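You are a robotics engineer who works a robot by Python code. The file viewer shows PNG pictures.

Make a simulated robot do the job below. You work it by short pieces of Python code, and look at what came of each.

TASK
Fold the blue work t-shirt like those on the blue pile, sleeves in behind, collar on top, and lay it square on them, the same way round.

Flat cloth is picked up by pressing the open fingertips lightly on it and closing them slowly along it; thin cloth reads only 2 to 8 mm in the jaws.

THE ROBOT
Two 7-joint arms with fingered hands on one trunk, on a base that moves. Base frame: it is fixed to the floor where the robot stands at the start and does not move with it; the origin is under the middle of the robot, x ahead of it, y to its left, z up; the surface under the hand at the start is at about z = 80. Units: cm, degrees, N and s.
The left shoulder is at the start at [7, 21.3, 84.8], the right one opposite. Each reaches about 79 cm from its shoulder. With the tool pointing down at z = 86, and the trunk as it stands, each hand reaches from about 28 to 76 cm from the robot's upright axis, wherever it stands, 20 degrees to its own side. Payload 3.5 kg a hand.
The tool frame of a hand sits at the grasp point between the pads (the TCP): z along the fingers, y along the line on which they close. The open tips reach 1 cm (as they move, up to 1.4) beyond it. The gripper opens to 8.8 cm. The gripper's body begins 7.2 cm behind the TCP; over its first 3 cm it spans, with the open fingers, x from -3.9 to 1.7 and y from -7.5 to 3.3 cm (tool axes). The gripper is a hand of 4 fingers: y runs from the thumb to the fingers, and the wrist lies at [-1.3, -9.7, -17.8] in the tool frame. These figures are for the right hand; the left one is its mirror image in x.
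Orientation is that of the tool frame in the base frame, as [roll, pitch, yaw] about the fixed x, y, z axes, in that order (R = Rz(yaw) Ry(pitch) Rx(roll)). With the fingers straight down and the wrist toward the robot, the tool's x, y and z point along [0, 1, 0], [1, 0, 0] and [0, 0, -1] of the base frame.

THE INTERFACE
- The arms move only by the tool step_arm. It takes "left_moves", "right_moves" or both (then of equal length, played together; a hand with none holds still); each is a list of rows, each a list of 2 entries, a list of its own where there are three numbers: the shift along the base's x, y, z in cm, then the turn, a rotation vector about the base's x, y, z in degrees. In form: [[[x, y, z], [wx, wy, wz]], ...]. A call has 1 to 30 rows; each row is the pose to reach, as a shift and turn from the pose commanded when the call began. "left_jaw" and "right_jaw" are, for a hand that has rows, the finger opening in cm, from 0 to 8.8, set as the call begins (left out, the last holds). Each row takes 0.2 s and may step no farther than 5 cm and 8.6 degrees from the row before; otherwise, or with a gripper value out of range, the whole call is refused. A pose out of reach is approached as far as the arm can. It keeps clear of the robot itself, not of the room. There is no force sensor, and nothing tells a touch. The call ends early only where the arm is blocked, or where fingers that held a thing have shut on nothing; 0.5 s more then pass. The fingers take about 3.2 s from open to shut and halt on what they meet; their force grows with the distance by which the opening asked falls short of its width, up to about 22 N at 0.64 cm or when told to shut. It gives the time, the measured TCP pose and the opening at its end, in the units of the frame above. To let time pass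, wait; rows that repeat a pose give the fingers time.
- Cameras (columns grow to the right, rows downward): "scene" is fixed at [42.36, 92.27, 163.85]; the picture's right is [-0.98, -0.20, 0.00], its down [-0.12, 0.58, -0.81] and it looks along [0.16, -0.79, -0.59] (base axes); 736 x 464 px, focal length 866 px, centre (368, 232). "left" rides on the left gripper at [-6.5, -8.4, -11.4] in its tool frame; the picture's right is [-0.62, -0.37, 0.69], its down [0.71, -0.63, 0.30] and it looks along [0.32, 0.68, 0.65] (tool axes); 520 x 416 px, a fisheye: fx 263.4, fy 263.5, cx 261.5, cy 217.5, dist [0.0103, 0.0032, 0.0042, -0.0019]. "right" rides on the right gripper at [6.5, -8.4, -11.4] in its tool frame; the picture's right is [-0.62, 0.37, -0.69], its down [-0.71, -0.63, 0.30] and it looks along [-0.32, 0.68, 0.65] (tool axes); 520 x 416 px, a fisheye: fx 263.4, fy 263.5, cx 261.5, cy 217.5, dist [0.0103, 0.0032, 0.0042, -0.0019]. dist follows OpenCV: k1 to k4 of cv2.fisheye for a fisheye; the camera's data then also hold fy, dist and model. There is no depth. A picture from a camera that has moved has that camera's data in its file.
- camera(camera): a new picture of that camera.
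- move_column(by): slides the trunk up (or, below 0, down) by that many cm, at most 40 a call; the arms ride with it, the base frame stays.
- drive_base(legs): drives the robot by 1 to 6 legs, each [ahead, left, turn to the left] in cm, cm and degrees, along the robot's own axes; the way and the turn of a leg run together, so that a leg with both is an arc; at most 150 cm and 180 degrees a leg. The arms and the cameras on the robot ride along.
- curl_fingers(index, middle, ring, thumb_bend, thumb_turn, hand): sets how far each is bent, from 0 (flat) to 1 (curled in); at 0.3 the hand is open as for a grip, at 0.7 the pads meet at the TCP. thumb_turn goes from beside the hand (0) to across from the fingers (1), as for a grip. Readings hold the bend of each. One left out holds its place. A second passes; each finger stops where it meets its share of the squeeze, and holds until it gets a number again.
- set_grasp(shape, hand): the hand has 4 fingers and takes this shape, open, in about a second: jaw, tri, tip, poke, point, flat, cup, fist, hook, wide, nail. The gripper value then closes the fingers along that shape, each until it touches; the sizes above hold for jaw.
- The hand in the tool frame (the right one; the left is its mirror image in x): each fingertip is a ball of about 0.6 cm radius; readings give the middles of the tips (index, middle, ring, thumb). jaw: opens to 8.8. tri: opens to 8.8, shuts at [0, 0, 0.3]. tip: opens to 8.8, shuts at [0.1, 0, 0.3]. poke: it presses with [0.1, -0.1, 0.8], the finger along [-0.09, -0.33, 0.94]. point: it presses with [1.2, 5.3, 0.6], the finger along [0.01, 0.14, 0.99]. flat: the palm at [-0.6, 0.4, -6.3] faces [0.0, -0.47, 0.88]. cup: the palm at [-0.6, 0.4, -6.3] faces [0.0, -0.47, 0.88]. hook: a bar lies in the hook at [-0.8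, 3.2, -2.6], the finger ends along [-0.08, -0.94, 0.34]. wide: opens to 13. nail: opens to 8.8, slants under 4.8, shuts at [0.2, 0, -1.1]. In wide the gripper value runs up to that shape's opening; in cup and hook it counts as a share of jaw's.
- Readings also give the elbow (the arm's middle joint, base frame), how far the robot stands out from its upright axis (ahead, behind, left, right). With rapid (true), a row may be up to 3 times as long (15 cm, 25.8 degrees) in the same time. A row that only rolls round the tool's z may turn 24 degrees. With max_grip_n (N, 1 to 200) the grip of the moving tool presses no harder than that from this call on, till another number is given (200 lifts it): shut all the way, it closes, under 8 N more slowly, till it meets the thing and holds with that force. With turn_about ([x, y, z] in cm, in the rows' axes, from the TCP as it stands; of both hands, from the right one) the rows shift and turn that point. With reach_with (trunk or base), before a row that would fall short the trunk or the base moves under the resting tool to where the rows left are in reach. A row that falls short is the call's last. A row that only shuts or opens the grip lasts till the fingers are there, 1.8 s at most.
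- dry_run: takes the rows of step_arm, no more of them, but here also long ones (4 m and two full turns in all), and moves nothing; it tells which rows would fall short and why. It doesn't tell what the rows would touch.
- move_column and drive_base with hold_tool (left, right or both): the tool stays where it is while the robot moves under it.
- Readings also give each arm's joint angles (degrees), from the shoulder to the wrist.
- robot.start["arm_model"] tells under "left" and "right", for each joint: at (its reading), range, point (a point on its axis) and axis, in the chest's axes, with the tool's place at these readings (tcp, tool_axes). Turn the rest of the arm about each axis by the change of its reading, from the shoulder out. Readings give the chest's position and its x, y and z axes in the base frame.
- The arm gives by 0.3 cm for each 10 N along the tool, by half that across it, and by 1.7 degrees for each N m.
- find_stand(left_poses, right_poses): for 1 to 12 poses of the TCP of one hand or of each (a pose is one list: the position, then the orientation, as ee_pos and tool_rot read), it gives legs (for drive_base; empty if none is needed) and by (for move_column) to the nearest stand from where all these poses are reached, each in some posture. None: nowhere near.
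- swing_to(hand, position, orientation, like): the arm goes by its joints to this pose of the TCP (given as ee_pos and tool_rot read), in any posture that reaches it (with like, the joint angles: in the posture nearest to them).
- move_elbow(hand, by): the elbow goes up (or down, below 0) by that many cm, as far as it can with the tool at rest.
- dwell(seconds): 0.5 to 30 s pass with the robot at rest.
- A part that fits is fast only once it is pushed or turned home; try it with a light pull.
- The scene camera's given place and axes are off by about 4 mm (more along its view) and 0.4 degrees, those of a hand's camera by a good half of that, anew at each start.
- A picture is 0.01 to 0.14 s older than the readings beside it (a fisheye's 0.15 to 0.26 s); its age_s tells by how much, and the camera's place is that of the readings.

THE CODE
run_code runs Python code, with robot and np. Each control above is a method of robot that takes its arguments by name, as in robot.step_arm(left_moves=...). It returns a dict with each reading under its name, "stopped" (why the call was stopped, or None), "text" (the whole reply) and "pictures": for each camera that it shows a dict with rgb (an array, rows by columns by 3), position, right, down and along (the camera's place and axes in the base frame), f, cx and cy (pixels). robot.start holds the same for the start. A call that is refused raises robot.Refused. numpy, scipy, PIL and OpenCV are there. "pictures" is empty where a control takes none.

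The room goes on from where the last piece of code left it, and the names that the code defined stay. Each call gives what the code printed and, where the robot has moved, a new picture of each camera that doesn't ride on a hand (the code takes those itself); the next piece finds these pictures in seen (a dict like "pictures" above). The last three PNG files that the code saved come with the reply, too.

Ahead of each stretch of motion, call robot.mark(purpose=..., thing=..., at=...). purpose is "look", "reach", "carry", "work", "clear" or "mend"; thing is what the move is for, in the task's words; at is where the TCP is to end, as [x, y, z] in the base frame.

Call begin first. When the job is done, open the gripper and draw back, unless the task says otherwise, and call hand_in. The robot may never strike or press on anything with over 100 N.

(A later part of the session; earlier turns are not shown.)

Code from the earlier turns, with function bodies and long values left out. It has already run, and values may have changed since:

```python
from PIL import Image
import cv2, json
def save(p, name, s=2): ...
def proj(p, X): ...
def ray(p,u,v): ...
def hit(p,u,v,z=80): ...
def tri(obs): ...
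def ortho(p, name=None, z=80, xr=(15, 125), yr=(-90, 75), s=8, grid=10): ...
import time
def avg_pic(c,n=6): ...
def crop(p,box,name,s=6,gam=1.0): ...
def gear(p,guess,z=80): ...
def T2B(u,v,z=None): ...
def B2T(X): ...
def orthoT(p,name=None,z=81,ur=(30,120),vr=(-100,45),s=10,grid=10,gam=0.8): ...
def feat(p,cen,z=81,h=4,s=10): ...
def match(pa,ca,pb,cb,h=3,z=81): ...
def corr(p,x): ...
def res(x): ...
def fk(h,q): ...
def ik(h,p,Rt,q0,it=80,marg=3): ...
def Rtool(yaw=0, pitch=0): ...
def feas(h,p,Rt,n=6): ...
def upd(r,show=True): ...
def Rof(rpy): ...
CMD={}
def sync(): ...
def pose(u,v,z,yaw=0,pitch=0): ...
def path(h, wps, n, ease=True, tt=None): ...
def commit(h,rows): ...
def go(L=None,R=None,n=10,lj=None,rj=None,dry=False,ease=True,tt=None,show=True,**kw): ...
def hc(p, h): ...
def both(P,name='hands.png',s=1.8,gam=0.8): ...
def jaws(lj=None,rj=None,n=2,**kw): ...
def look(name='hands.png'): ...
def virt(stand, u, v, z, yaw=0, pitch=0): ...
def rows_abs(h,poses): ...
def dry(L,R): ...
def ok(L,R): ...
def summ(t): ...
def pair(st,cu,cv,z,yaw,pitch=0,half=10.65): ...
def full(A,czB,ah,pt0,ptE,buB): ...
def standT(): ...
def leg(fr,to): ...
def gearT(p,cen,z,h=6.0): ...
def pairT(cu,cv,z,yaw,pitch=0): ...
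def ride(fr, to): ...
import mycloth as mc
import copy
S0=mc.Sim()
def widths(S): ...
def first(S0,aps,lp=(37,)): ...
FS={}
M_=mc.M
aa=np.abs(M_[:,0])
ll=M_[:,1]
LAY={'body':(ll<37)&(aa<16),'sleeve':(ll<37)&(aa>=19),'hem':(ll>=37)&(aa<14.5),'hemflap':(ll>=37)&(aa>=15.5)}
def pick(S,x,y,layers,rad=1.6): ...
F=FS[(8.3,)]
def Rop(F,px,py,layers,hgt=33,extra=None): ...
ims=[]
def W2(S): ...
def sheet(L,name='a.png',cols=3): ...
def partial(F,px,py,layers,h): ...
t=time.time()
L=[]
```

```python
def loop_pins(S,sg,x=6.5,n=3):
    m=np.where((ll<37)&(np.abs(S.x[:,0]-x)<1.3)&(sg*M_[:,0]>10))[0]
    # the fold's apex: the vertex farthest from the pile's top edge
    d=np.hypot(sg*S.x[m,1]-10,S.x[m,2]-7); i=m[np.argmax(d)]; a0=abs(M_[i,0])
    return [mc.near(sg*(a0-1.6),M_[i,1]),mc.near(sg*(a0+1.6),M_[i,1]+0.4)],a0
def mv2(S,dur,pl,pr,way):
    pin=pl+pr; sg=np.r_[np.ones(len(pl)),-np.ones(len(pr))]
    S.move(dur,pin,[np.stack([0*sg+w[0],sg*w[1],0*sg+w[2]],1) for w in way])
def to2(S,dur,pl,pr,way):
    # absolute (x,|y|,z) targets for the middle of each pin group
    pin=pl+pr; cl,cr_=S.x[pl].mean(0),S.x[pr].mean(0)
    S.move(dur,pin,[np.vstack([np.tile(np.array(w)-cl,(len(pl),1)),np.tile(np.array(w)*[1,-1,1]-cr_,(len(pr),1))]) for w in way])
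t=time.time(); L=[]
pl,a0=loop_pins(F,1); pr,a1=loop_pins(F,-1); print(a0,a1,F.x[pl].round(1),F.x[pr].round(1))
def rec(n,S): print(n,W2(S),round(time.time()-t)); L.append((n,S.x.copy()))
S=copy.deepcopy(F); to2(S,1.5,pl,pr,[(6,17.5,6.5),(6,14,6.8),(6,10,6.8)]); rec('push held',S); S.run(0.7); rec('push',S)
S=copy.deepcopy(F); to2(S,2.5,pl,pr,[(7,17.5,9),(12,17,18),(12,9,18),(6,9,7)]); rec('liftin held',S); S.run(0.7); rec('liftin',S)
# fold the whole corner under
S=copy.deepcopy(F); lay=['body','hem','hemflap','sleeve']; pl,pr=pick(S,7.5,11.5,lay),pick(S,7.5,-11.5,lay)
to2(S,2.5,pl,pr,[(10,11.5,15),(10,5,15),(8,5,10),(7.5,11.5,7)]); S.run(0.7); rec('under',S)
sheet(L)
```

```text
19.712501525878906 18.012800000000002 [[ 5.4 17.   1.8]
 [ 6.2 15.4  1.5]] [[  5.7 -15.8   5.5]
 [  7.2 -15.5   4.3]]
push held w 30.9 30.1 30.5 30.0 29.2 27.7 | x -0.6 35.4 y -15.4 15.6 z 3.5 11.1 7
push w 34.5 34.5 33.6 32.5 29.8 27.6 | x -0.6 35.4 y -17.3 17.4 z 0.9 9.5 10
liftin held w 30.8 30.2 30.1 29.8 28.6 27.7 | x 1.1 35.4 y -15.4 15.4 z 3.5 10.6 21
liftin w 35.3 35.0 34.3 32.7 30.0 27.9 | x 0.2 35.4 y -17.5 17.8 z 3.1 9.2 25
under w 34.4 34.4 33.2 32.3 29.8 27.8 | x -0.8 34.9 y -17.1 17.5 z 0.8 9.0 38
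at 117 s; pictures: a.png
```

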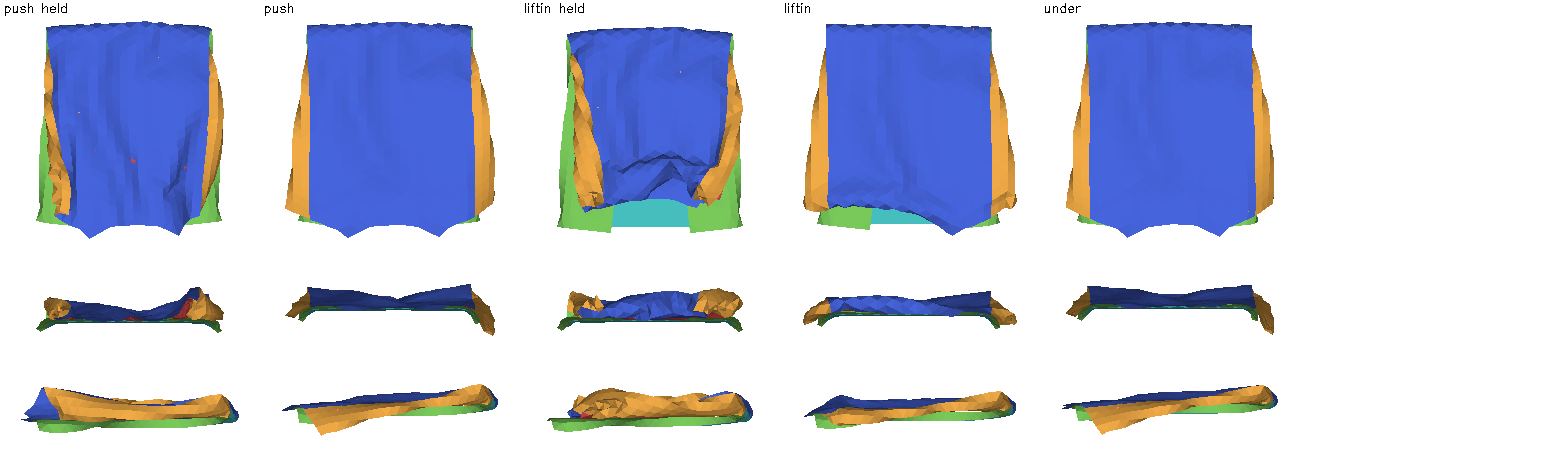

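```python
def view3(x,az,el,sz=420,sc=8,cen=(16,0,9)):
    az,el=np.radians(az),np.radians(el); f=np.array([np.cos(el)*np.cos(az),np.cos(el)*np.sin(az),-np.sin(el)]); r=np.array([np.sin(az),-np.cos(az),0]); u=np.cross(r,f)
    y=(x-np.array(cen))@np.array([r,u,-f]).T; return mc.draw(y,((0,1,2),),sz,sc)
t=time.time(); L=[]
S=copy.deepcopy(F); pb=[mc.near(0,3.5)]
S.move(1.6,pb,[(3,0,8),(9,0,16)]); S.move(0.4,pb,[(0,0,0)]); A1=copy.deepcopy(S)
edge=[(21.2,6.1),(25,8.7),(29,11.4),(33,14.1),(38,17.5),(34,24),(29.9,30.8)]
for sg in (1,-1):
    print(sg,'rest',[tuple(F.x[mc.near(sg*a,l)].round(1).tolist()) for a,l in edge]); print(sg,'lift',[tuple(S.x[mc.near(sg*a,l)].round(1).tolist()) for a,l in edge])
ims=[view3(A1.x,0,25),view3(A1.x,0,50),view3(A1.x,60,30)]
S=copy.deepcopy(F); pb2=[mc.near(0,3.5)]
S.move(2.2,pb2,[(4,0,9),(11,0,18),(19,0,25)]); S.move(0.4,pb2,[(0,0,0)]); A2=copy.deepcopy(S)
ims2=[view3(A2.x,0,25),view3(A2.x,0,50),view3(A2.x,60,30)]
for sg in (1,-1): print(sg,'lift2',[tuple(S.x[mc.near(sg*a,l)].round(1).tolist()) for a,l in edge])
Image.fromarray(np.vstack([np.hstack(ims),np.hstack(ims2)])).save('a.png'); print(time.time()-t)
```

```text
1 rest [(6.2, 15.4, 1.5), (6.8, 13.5, 5.5), (7.8, 8.9, 6.0), (8.8, 4.4, 5.7), (10.5, -1.5, 6.6), (17.9, -0.4, 5.6), (25.5, 0.9, 5.6)]
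1 lift [(6.0, 14.7, 5.9), (6.8, 13.5, 5.7), (7.8, 8.9, 6.0), (8.8, 4.4, 5.7), (10.4, -1.3, 7.3), (17.9, -0.4, 5.6), (25.5, 0.9, 5.6)]
-1 rest [(4.9, -14.5, 5.2), (6.4, -10.2, 6.0), (8.0, -5.8, 5.9), (9.8, -1.4, 6.0), (8.7, -4.3, 5.6), (15.9, -7.2, 6.0), (23.3, -9.8, 6.0)]
-1 lift [(5.0, -13.4, 7.4), (6.4, -10.1, 6.0), (8.0, -5.6, 6.0), (9.7, -1.3, 6.6), (8.7, -4.3, 5.7), (15.9, -7.2, 6.0), (23.3, -9.8, 6.0)]
1 lift2 [(13.4, 2.8, 10.1), (10.6, 5.9, 8.1), (7.8, 8.8, 6.2), (8.8, 4.3, 5.7), (10.4, -1.3, 7.4), (17.9, -0.4, 5.6), (25.6, 1.0, 5.6)]
-1 lift2 [(14.6, -0.1, 9.8), (11.3, -2.8, 7.9), (8.0, -5.4, 6.3), (9.7, -1.1, 6.9), (8.7, -4.3, 5.6), (15.9, -7.2, 6.0), (23.3, -9.8, 6.0)]
19.786510467529297
at 117 s; pictures: a.png
```

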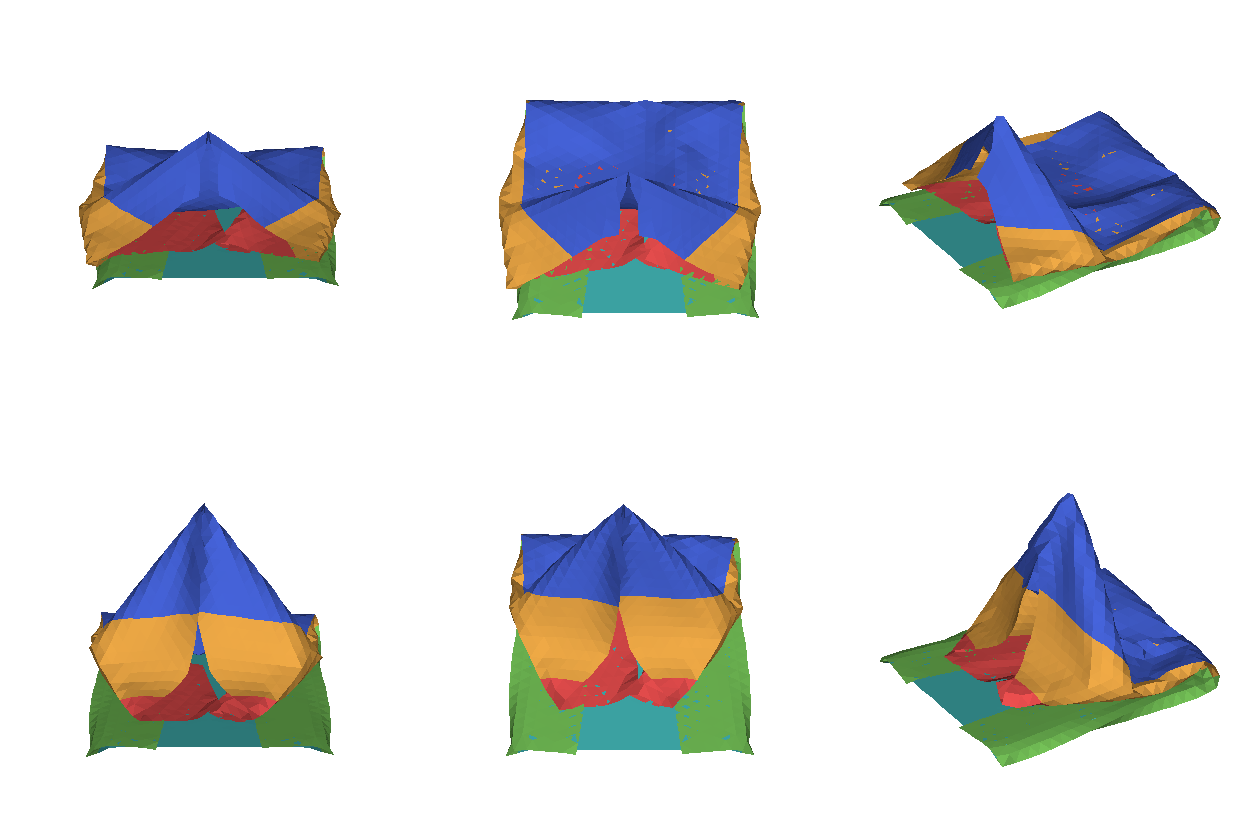

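```python
ALL=['body','hem','hemflap','sleeve']
def Jop(F,sg,h,two=True,lay=('body','hem','hemflap'),py=11,bounce=0,dy=None):
    S=copy.deepcopy(F); pin=pick(S,3.8,sg*py,lay)+(pick(S,31.5,sg*py,ALL) if two else [])
    dy=-sg*(0.9*h if dy is None else dy); dx=0 if two else 0.35*h
    S.move(0.08*h+0.3,pin,[(dx*0.3,dy*0.38,h/2),(dx,dy,h)])
    for b in range(bounce): S.move(0.4,pin,[(0,0,-3),(0,0,0)])
    S.move(0.5,pin,[(0,0,0)]); top=S.x.copy()
    S.move(0.08*h+0.3,pin,[(-dx*0.7,-dy*0.6,-h/2),(-dx,-dy,-h+0.5)]); S.run(0.5); return S,top
t=time.time(); L=[]; tops=[]
for h,two in [(17,True),(22,True),(26,True),(22,False),(28,False)]:
    S,top=Jop(F,1,h,two); rec(f'J h{h} two{two}',S); tops.append(view3(top,0,10,312,6,(16,0,16)))
sheet(L); Image.fromarray(np.hstack(tops)).save('b.png')
```

```text
J h17 twoTrue w 32.8 32.6 31.5 31.2 29.7 27.8 | x -0.2 35.6 y -17.3 15.5 z 3.1 9.3 20
J h22 twoTrue w 31.9 32.4 32.1 31.6 30.3 28.4 | x -0.4 35.5 y -17.6 14.9 z -0.0 9.7 40
J h26 twoTrue w 36.0 36.6 36.7 36.8 35.4 32.7 | x -0.3 35.8 y -21.8 15.3 z -0.1 9.8 62
J h22 twoFalse w 26.8 25.2 25.2 27.8 28.2 20.8 | x -1.0 35.2 y -17.4 12.2 z -0.0 11.2 86
J h28 twoFalse w 29.8 30.3 25.6 20.4 16.8 10.7 | x 0.2 34.5 y -21.8 11.0 z -0.2 14.0 111
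at 117 s; pictures: a.png, b.png
```

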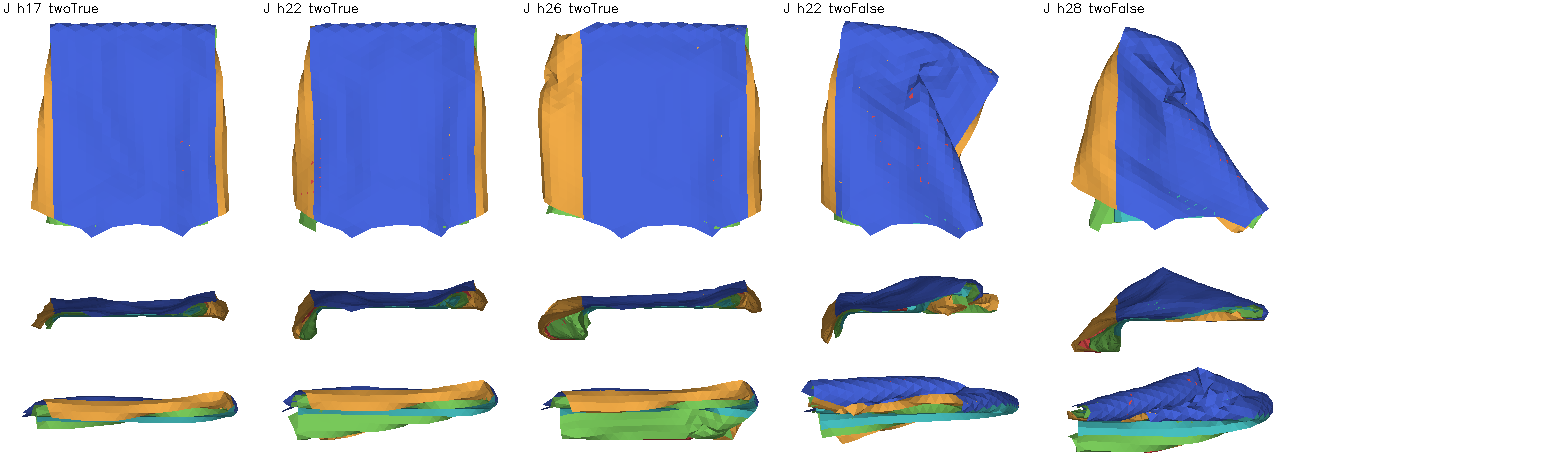

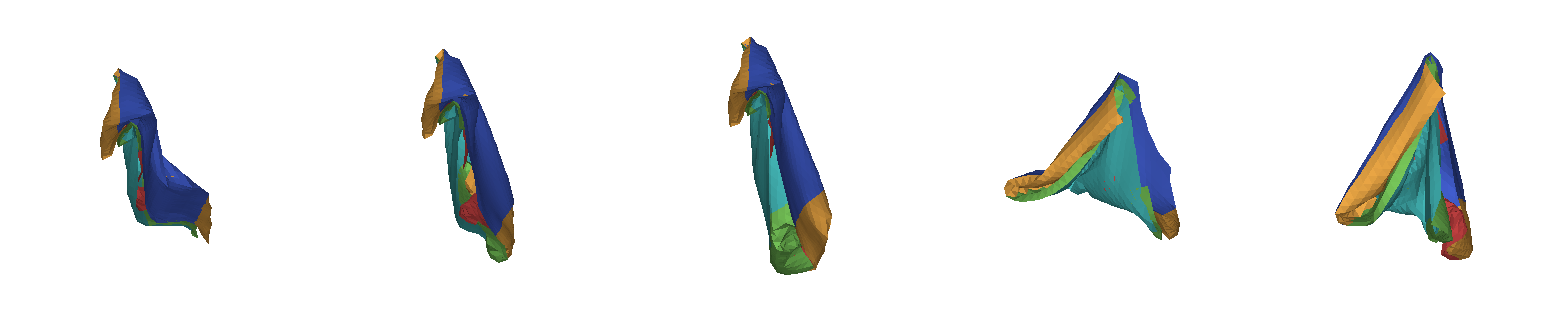

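```python
def J2(F,sg,h,dy,pn,pf,layn,xn=3.8,xf=31.5,dn=None):
    S=copy.deepcopy(F); a=pick(S,xn,sg*pn,layn); b=pick(S,xf,sg*pf,ALL); pin=a+b; dy=-sg*dy
    S.move(0.07*h+0.3,pin,[(0,dy*0.38,h/2),(0,dy,h)]); S.move(0.4,pin,[(0,0,0)]); top=S.x.copy()
    S.move(0.07*h+0.3,pin,[(0,-dy*0.55,-h/2),(0,-dy,-h+1.0)]); S.run(0.5); return S,top
t=time.time(); L=[]; tops=[]
for n,args in [('edge13.5',(19,16,13.5,12,['body','hem','hemflap'])),('bodyonly',(21,19,13.3,12,['body'])),('all 11',(15,13,11,11,ALL,7.5)),('all 9.5',(15,13,9.5,10.5,ALL,7.5)),('all 10 h11',(11,10,10,11,ALL,7.5))]:
    S,top=J2(F,1,*args); rec(n,S); tops.append(view3(top,0,10,312,6,(16,0,16)))
sheet(L); Image.fromarray(np.hstack(tops)).save('b.png')
```

```text
edge13.5 w 34.1 34.2 33.5 32.4 30.1 28.0 | x -0.1 35.6 y -17.1 17.2 z 1.3 9.2 18
bodyonly w 31.2 30.9 29.7 29.5 28.7 27.6 | x -0.1 36.2 y -17.1 14.1 z -0.1 10.2 35
all 11 w 31.5 31.5 31.2 30.9 29.7 27.6 | x -0.3 35.5 y -17.4 14.9 z 3.3 9.1 52
all 9.5 w 29.5 29.6 29.9 29.8 29.2 27.5 | x -0.4 35.4 y -17.5 14.1 z 3.2 9.1 67
all 10 h11 w 30.2 30.0 29.5 29.8 29.0 27.6 | x -0.4 35.5 y -17.3 14.2 z 3.4 9.3 81
at 117 s; pictures: a.png, b.png
```

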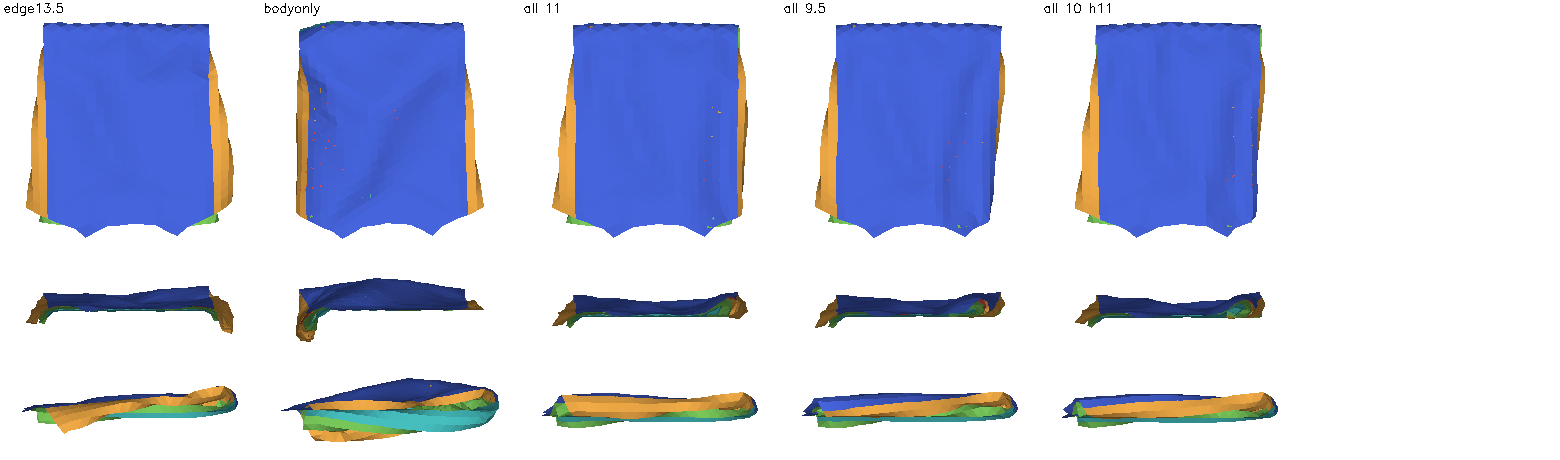

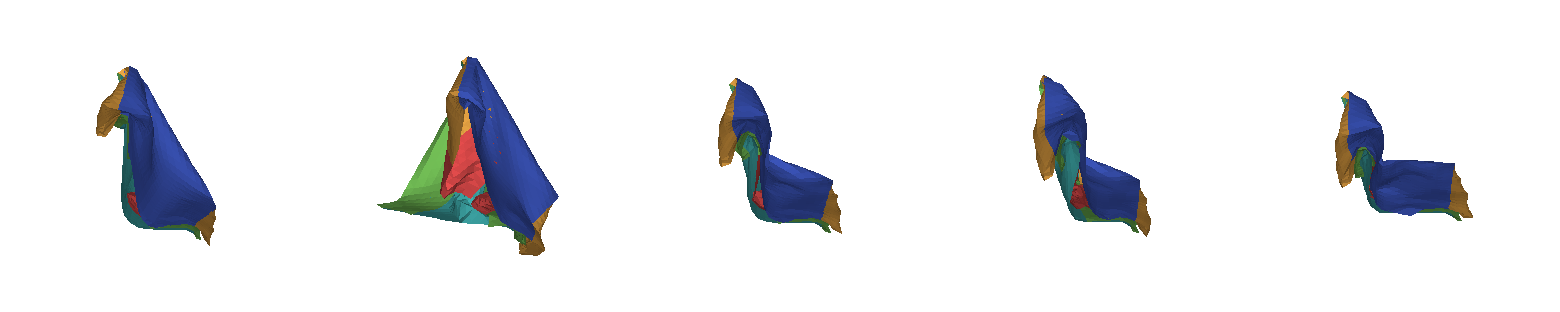

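```python
def X2(F,xn,pn,h,ymin,dx=3,yend=None):
    S=copy.deepcopy(F); pl,pr=pick(S,xn,pn,ALL),pick(S,xn,-pn,ALL); z0=S.x[pl,2].mean(); yend=yend or pn
    to2(S,1.2,pl,pr,[(xn+dx*.3,pn-0.3*(pn-ymin),z0+h/2),(xn+dx,ymin,z0+h)]); S.move(0.4,pl+pr,[(0,0,0)]); top=S.x.copy()
    to2(S,1.4,pl,pr,[(xn+dx*.5,ymin,z0+h*0.65),(xn+dx*.2,ymin+0.4*(yend-ymin),z0+h*0.35),(xn,yend,z0+1.2)]); S.run(0.6); return S,top
def X1(F,sg,xn,pn,h,dy):
    S=copy.deepcopy(F); pin=pick(S,xn,sg*pn,ALL); dy=-sg*dy
    S.move(0.07*h+0.3,pin,[(0.5,dy*0.38,h/2),(2,dy,h)]); S.move(0.4,pin,[(0,0,0)]); top=S.x.copy()
    S.move(0.07*h+0.3,pin,[(-1.3,-dy*0.4,-h/2),(-2,-dy,-h+1.0)]); S.run(0.5); return S,top
t=time.time(); L=[]; tops=[]
for n,f in [('both 8,10',lambda:X2(F,8,10,10,4)),('both 12,10',lambda:X2(F,12,10,10,4,1)),('both 9,9',lambda:X2(F,9,9,12,4)),('one 8',lambda:X1(F,1,8,10,11,10)),('one 13',lambda:X1(F,1,13,10,11,10))]:
    S,top=f(); rec(n,S); tops.append(view3(top,0,10,312,6,(16,0,16)))
S,_=J2(F,1,11,10,10.3,11,ALL,7.5); S,_=J2(S,-1,11,10,10.3,11,ALL,7.5); rec('two+two',S)
sheet(L); Image.fromarray(np.hstack(tops)).save('b.png')
```

```text
both 8,10 w 28.9 29.1 28.9 29.5 29.3 27.7 | x -0.7 35.1 y -15.6 14.6 z 2.8 9.2 17
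both 12,10 w 27.5 28.4 29.5 29.5 29.2 27.5 | x -0.9 34.5 y -15.6 14.4 z 3.4 10.1 32
both 9,9 w 30.4 30.4 30.6 30.1 29.5 27.6 | x -1.3 34.2 y -15.5 15.3 z 3.2 8.9 44
one 8 w 31.2 31.1 30.5 30.3 29.3 27.5 | x -0.6 35.3 y -17.4 14.5 z 3.4 9.2 57
one 13 w 31.1 31.3 30.8 30.5 29.4 27.5 | x -0.5 35.3 y -17.4 14.7 z 3.4 9.4 72
two+two w 26.6 26.8 27.5 28.5 28.7 27.5 | x -0.5 35.4 y -14.3 14.4 z 4.8 9.1 95
at 117 s; pictures: a.png, b.png
```

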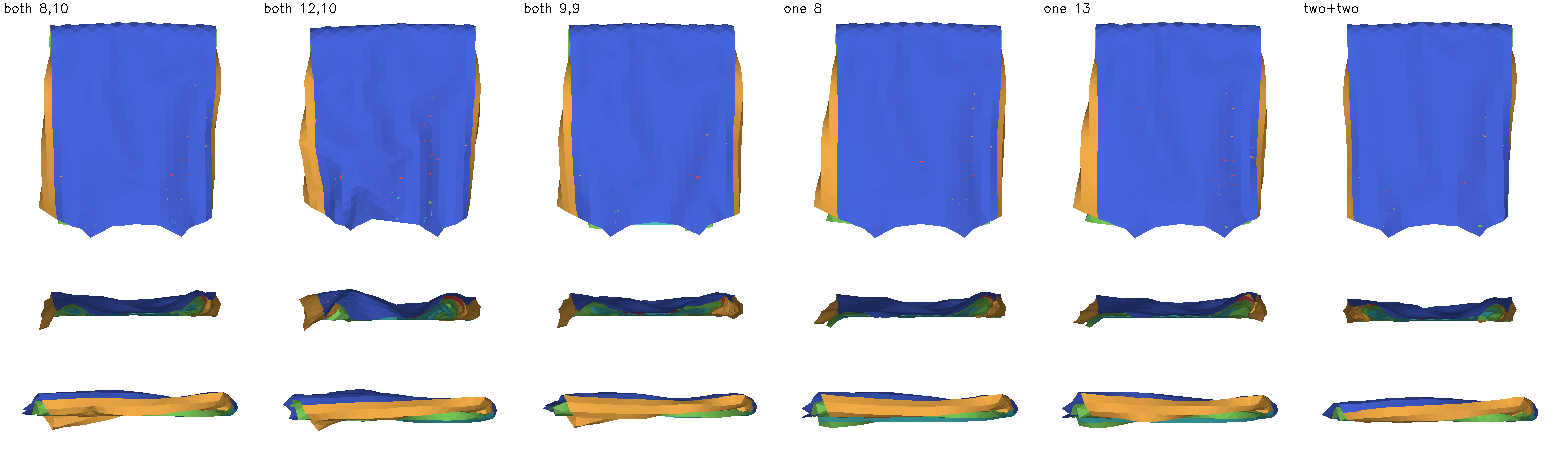

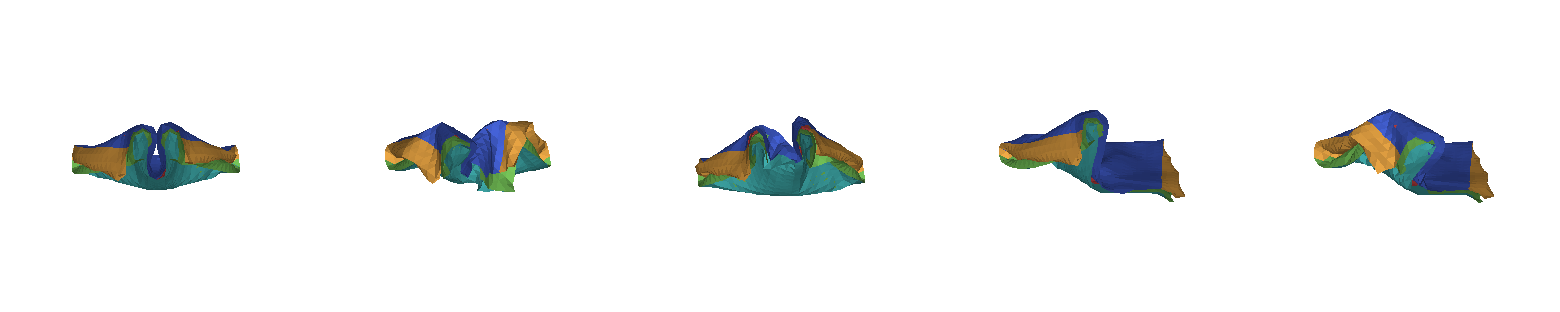

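```python
def ridge(S,sg,pts,yc,hw=3.0,gap=0.8):
    pin=[]; d=[]
    for xn in pts:
        for side in(-1,1):
            p=pick(S,xn,sg*(yc+side*hw),ALL,1.3); pin+=p
            for i in p:
                k=[n for n in('hem','hemflap','sleeve','body') if LAY[n][i]]; k=('hem','hemflap','sleeve','body').index(k[0])
                d.append((0,-sg*side*(hw-gap*(0.3+0.3*k)),0))
    return pin,np.array(d,float)
def X3(F,sg,pts,yc,h,dy,back=0.0,hw=3.0,zend=1.3):
    S=copy.deepcopy(F); pin,d=ridge(S,sg,pts,yc,hw); d[:,1]-=sg*(hw-0.8)   # the inner fingers stay put
    S.move(0.8,pin,[d]); dy=-sg*dy; dx=2 if len(pts)==1 else 0
    S.move(0.07*h+0.3,pin,[(dx/4,dy*0.38,h/2),(dx,dy,h)]); S.move(0.3,pin,[(0,0,0)]); top=S.x.copy()
    S.move(0.07*h+0.5,pin,[(-dx*.6,-dy*0.1,-h*0.35),(-dx*.8,-dy*0.5,-h*0.7),(-dx,-dy+sg*back,-h+zend)]); S.run(0.6); return S,top
t=time.time(); L=[]; tops=[]
for n,args in [('1h y10',(1,[8],10,9,7)),('1h y9',(1,[8],9,10,7)),('1h y10 R',(-1,[8],10,9,7)),('1h y9 R',(-1,[8],9,10,7)),('2h y10',(1,[8,29],10,9,7)),('2h y10 R',(-1,[8,29],10,9,7))]:
    S,top=X3(F,*args); rec(n,S); tops.append(view3(top,0,10,260,5,(16,0,13)))
sheet(L); Image.fromarray(np.hstack(tops)).save('b.png')
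```

```text
1h y10 w 29.7 30.0 30.5 30.4 29.4 27.6 | x -0.8 35.2 y -17.5 14.5 z 3.0 10.2 15
1h y9 w 33.6 33.5 32.6 31.9 30.0 27.5 | x -0.7 35.2 y -17.7 16.1 z 1.4 8.8 31
1h y10 R w 28.6 29.9 30.8 30.9 29.7 27.9 | x -1.2 35.3 y -14.0 17.7 z -0.0 9.1 51
1h y9 R w 31.4 31.7 31.3 30.8 29.5 27.7 | x -1.0 35.4 y -14.0 17.8 z -0.0 9.2 66
2h y10 w 28.1 28.5 28.9 29.0 28.5 27.3 | x -1.0 35.3 y -17.3 13.4 z 2.9 9.2 82
2h y10 R w 28.4 29.3 29.6 29.7 28.7 27.3 | x -0.9 35.4 y -12.9 17.6 z -0.0 10.0 100
at 117 s; pictures: a.png, b.png
```

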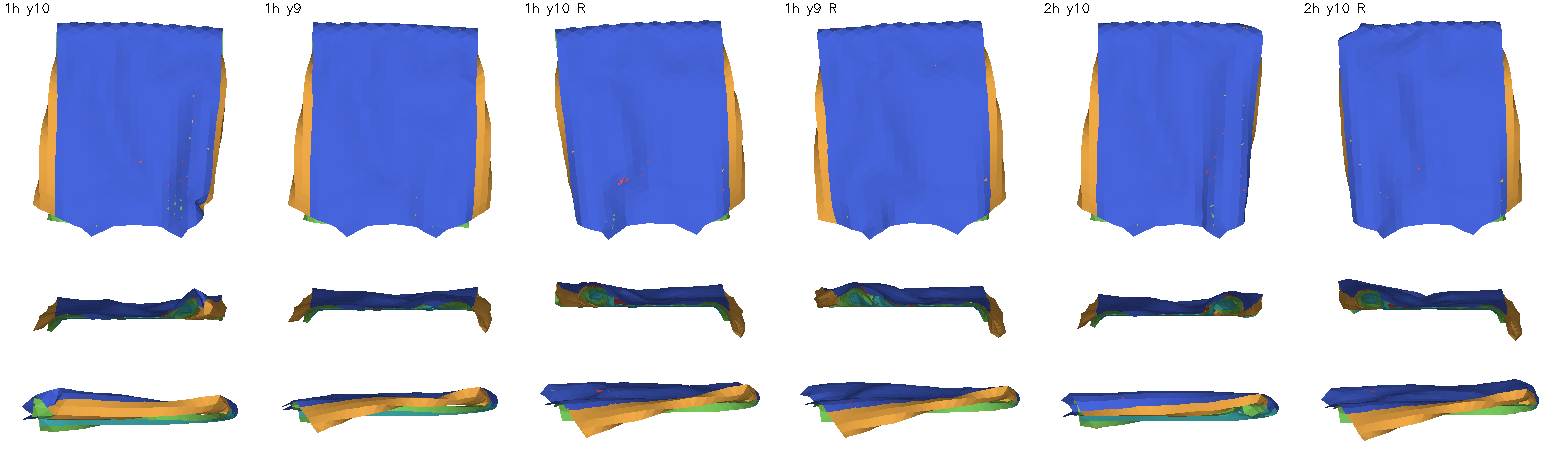

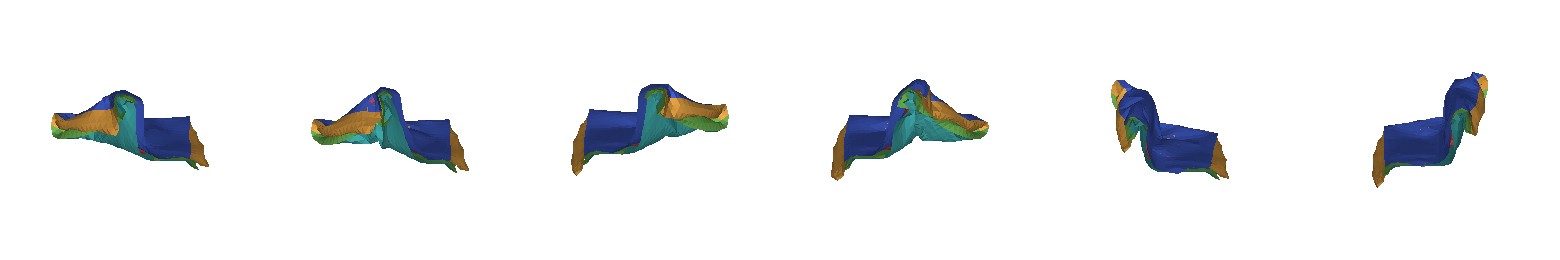

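```python
t=time.time(); L=[]; tops=[]
for n,args in [('y11 x8',(1,[8],11,8,7,0,2.6)),('y11 x10',(1,[10],11,8,7,0,2.6)),('y10.5 b1',(1,[9],10.5,8,7,1.0,2.8)),('R y11 x8',(-1,[8],11,8,7,0,2.6)),('R y11 x10',(-1,[10],11,8,7,0,2.6)),('R y10.5 b1',(-1,[9],10.5,8,7,1.0,2.8))]:
    S,top=X3(F,*args); rec(n,S)
sheet(L)
print(dry([pose(54,-58,93,-90),pose(54,-58,87,-90),pose(54,-60.3,87,-90),pose(56,-67.3,96,-90),pose(54,-60,88.5,-90),pose(54,-56,96,-90)],[CMD['right']]*6))
print(dry([CMD['left']]*6,[pose(54,-80,93,90),pose(54,-80,87,90),pose(54,-77.7,87,90),pose(56,-70.7,96,90),pose(54,-78,88.5,90),pose(54,-82,96,90)]))
```

```text
y11 x8 w 29.5 29.9 30.0 30.4 29.4 27.6 | x -0.7 35.2 y -17.5 14.6 z 3.3 9.3 17
y11 x10 w 29.6 30.0 29.9 30.3 29.3 27.7 | x -0.9 35.2 y -17.4 14.5 z 3.3 9.2 32
y10.5 b1 w 30.3 30.4 29.9 30.3 29.1 27.6 | x -0.5 35.3 y -17.3 14.6 z 3.3 9.7 46
R y11 x8 w 31.1 31.9 32.0 31.4 30.0 27.9 | x -0.7 35.3 y -14.6 17.5 z 0.2 9.1 63
R y11 x10 w 29.1 29.9 31.0 31.2 29.9 27.9 | x -0.7 35.3 y -14.4 17.5 z 0.3 9.0 80
R y10.5 b1 w 30.3 31.7 32.1 31.3 30.1 27.8 | x -0.6 35.3 y -14.7 17.4 z 0.4 9.0 94
every row is in reach
every row is in reach
at 117 s; pictures: scene, a.png
```

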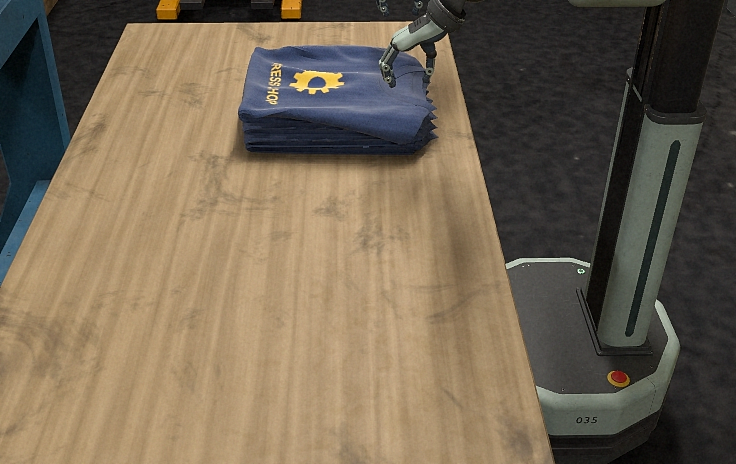

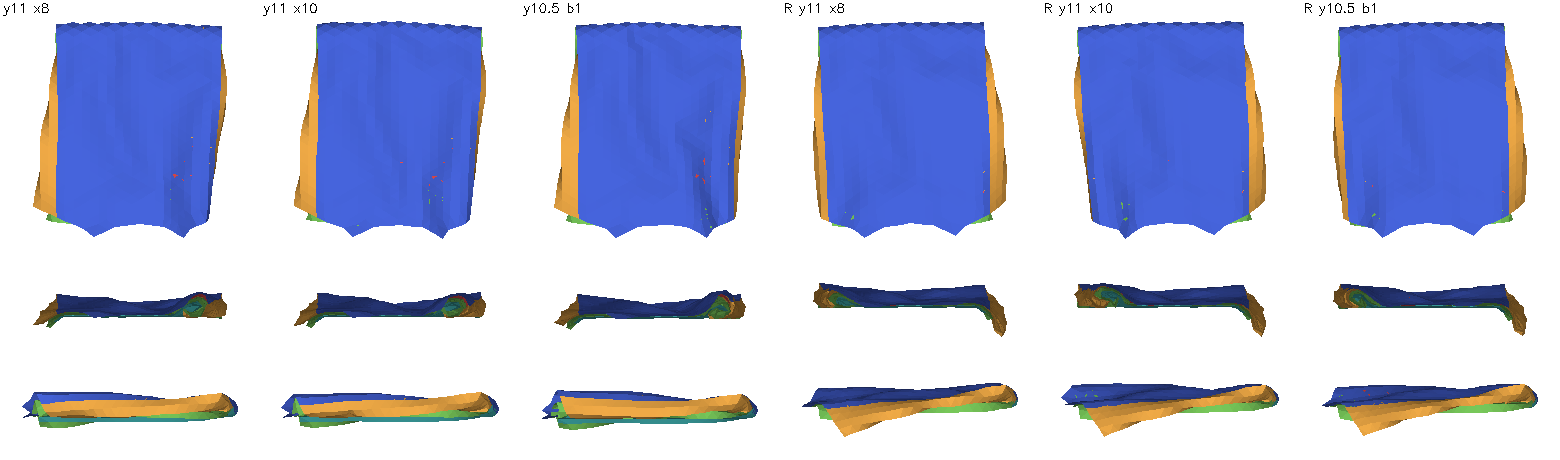

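```python
sync()
robot.mark(purpose='mend',thing='blue work t-shirt, tuck the overhanging left shoulder in behind',at=[float(x) for x in T2B(55,-58.6,87)])
WL=[pose(53.5,-56.5,94.5,-55),pose(55,-58.6,90,-90)]
r=go(WL,None,17,dry=True)
if 'every row is in reach' in r['text']:
    r=go(WL,None,17,lj=4.3)
    P27=look(); crop(P27['scene'],(200,0,510,180),'b.png',5,0.6)
```

```text
every row is in reach
left fingertips at the last pose, as now bent (base frame): [[66.8, -47.8, 89.6], [68.2, -47.5, 89.6], [69.6, -47.3, 90.0], [66.0, -42.0, 89.8]]
t 120.4 stopped None base [25.88, -66.06, 12.5] chest z 121.19
  left T [ 55.07 -58.62  90.  ] rot [179.9, 0.0, 12.7] w 4.32 q [117.4, 27.1, 22.5, 104.9, -4.4, -21.8, -99.7]
  right T [ 51.07 -83.99  95.99] rot [180.0, -0.1, 102.8] w 4.59 q [130.3, 17.6, 39.0, 140.4, 50.2, 33.8, 18.5]
  err left [ 0.07 -0.02  0.  ] tips [[-0.49, 2.68, 0.39], [0.87, 2.79, 0.36], [2.31, 2.78, -0.02], [0.03, -2.92, 0.24]] bend [0.5, 0.5, 0.5, 0.5, 1.0]
at 120 s; pictures: scene, hands.png, b.png
```

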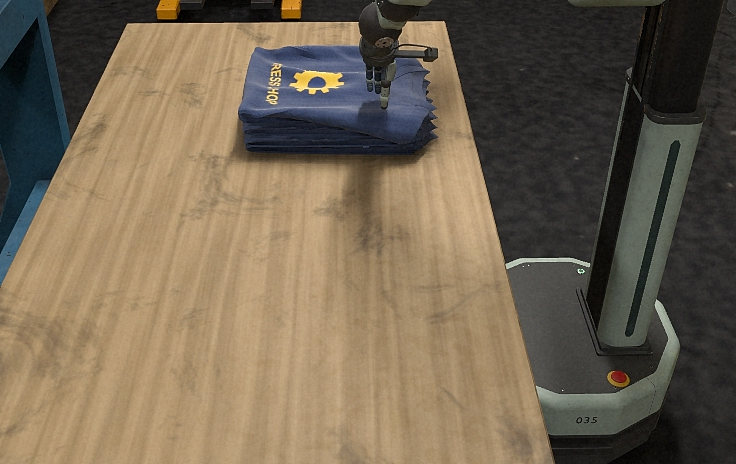

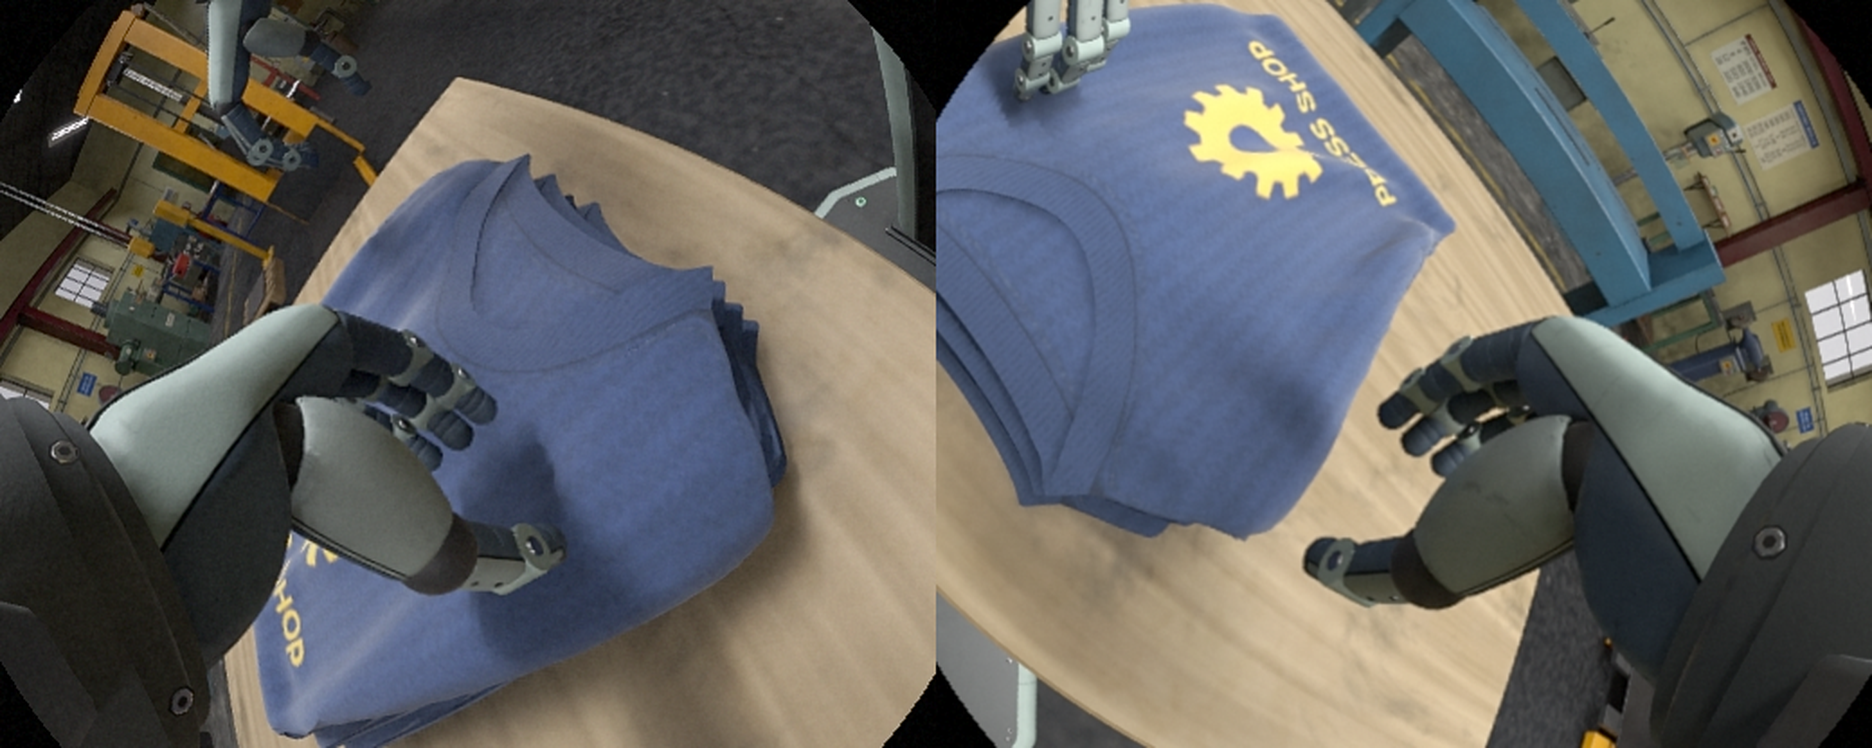

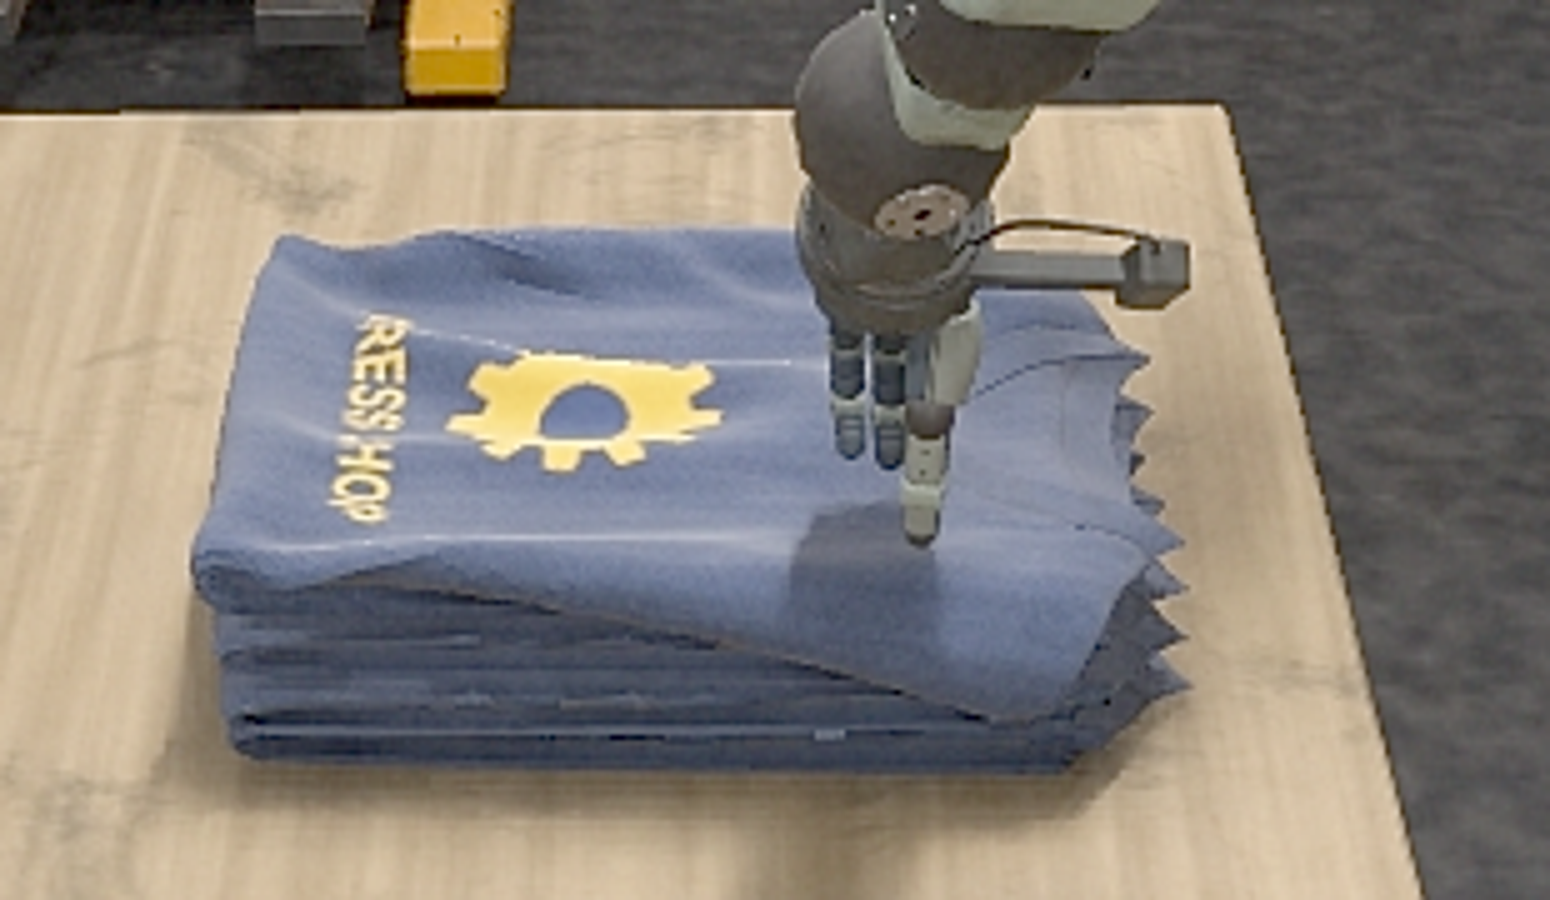

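```python
def press(h,u,v,yaw,z0,zmin,n0=4,want=0.24):
    z=z0; n=n0
    while True:
        r=go(*(([pose(u,v,z,yaw)],None) if h=='left' else (None,[pose(u,v,z,yaw)])),n,show=False)
        e=r[h+'_ee_pos'][2]-z; print(round(z,2),'err',round(e,2),r[h+'_tool_rot'],r['stopped'])
        if e>=want or z<=zmin or r['stopped']: return z,e
        z-=0.45 if e<0.1 else 0.25; n=1
zL,e=press('left',55,-59.1,-90,87.3,85.6)
P28=look(); crop(P28['scene'],(200,0,510,180),'b.png',5,0.6)
```

```text
87.3 err 0.19 [179.8, -0.1, 12.8] None
87.05 err 0.32 [179.7, -0.2, 12.8] None
at 122 s; pictures: scene, hands.png, b.png
```

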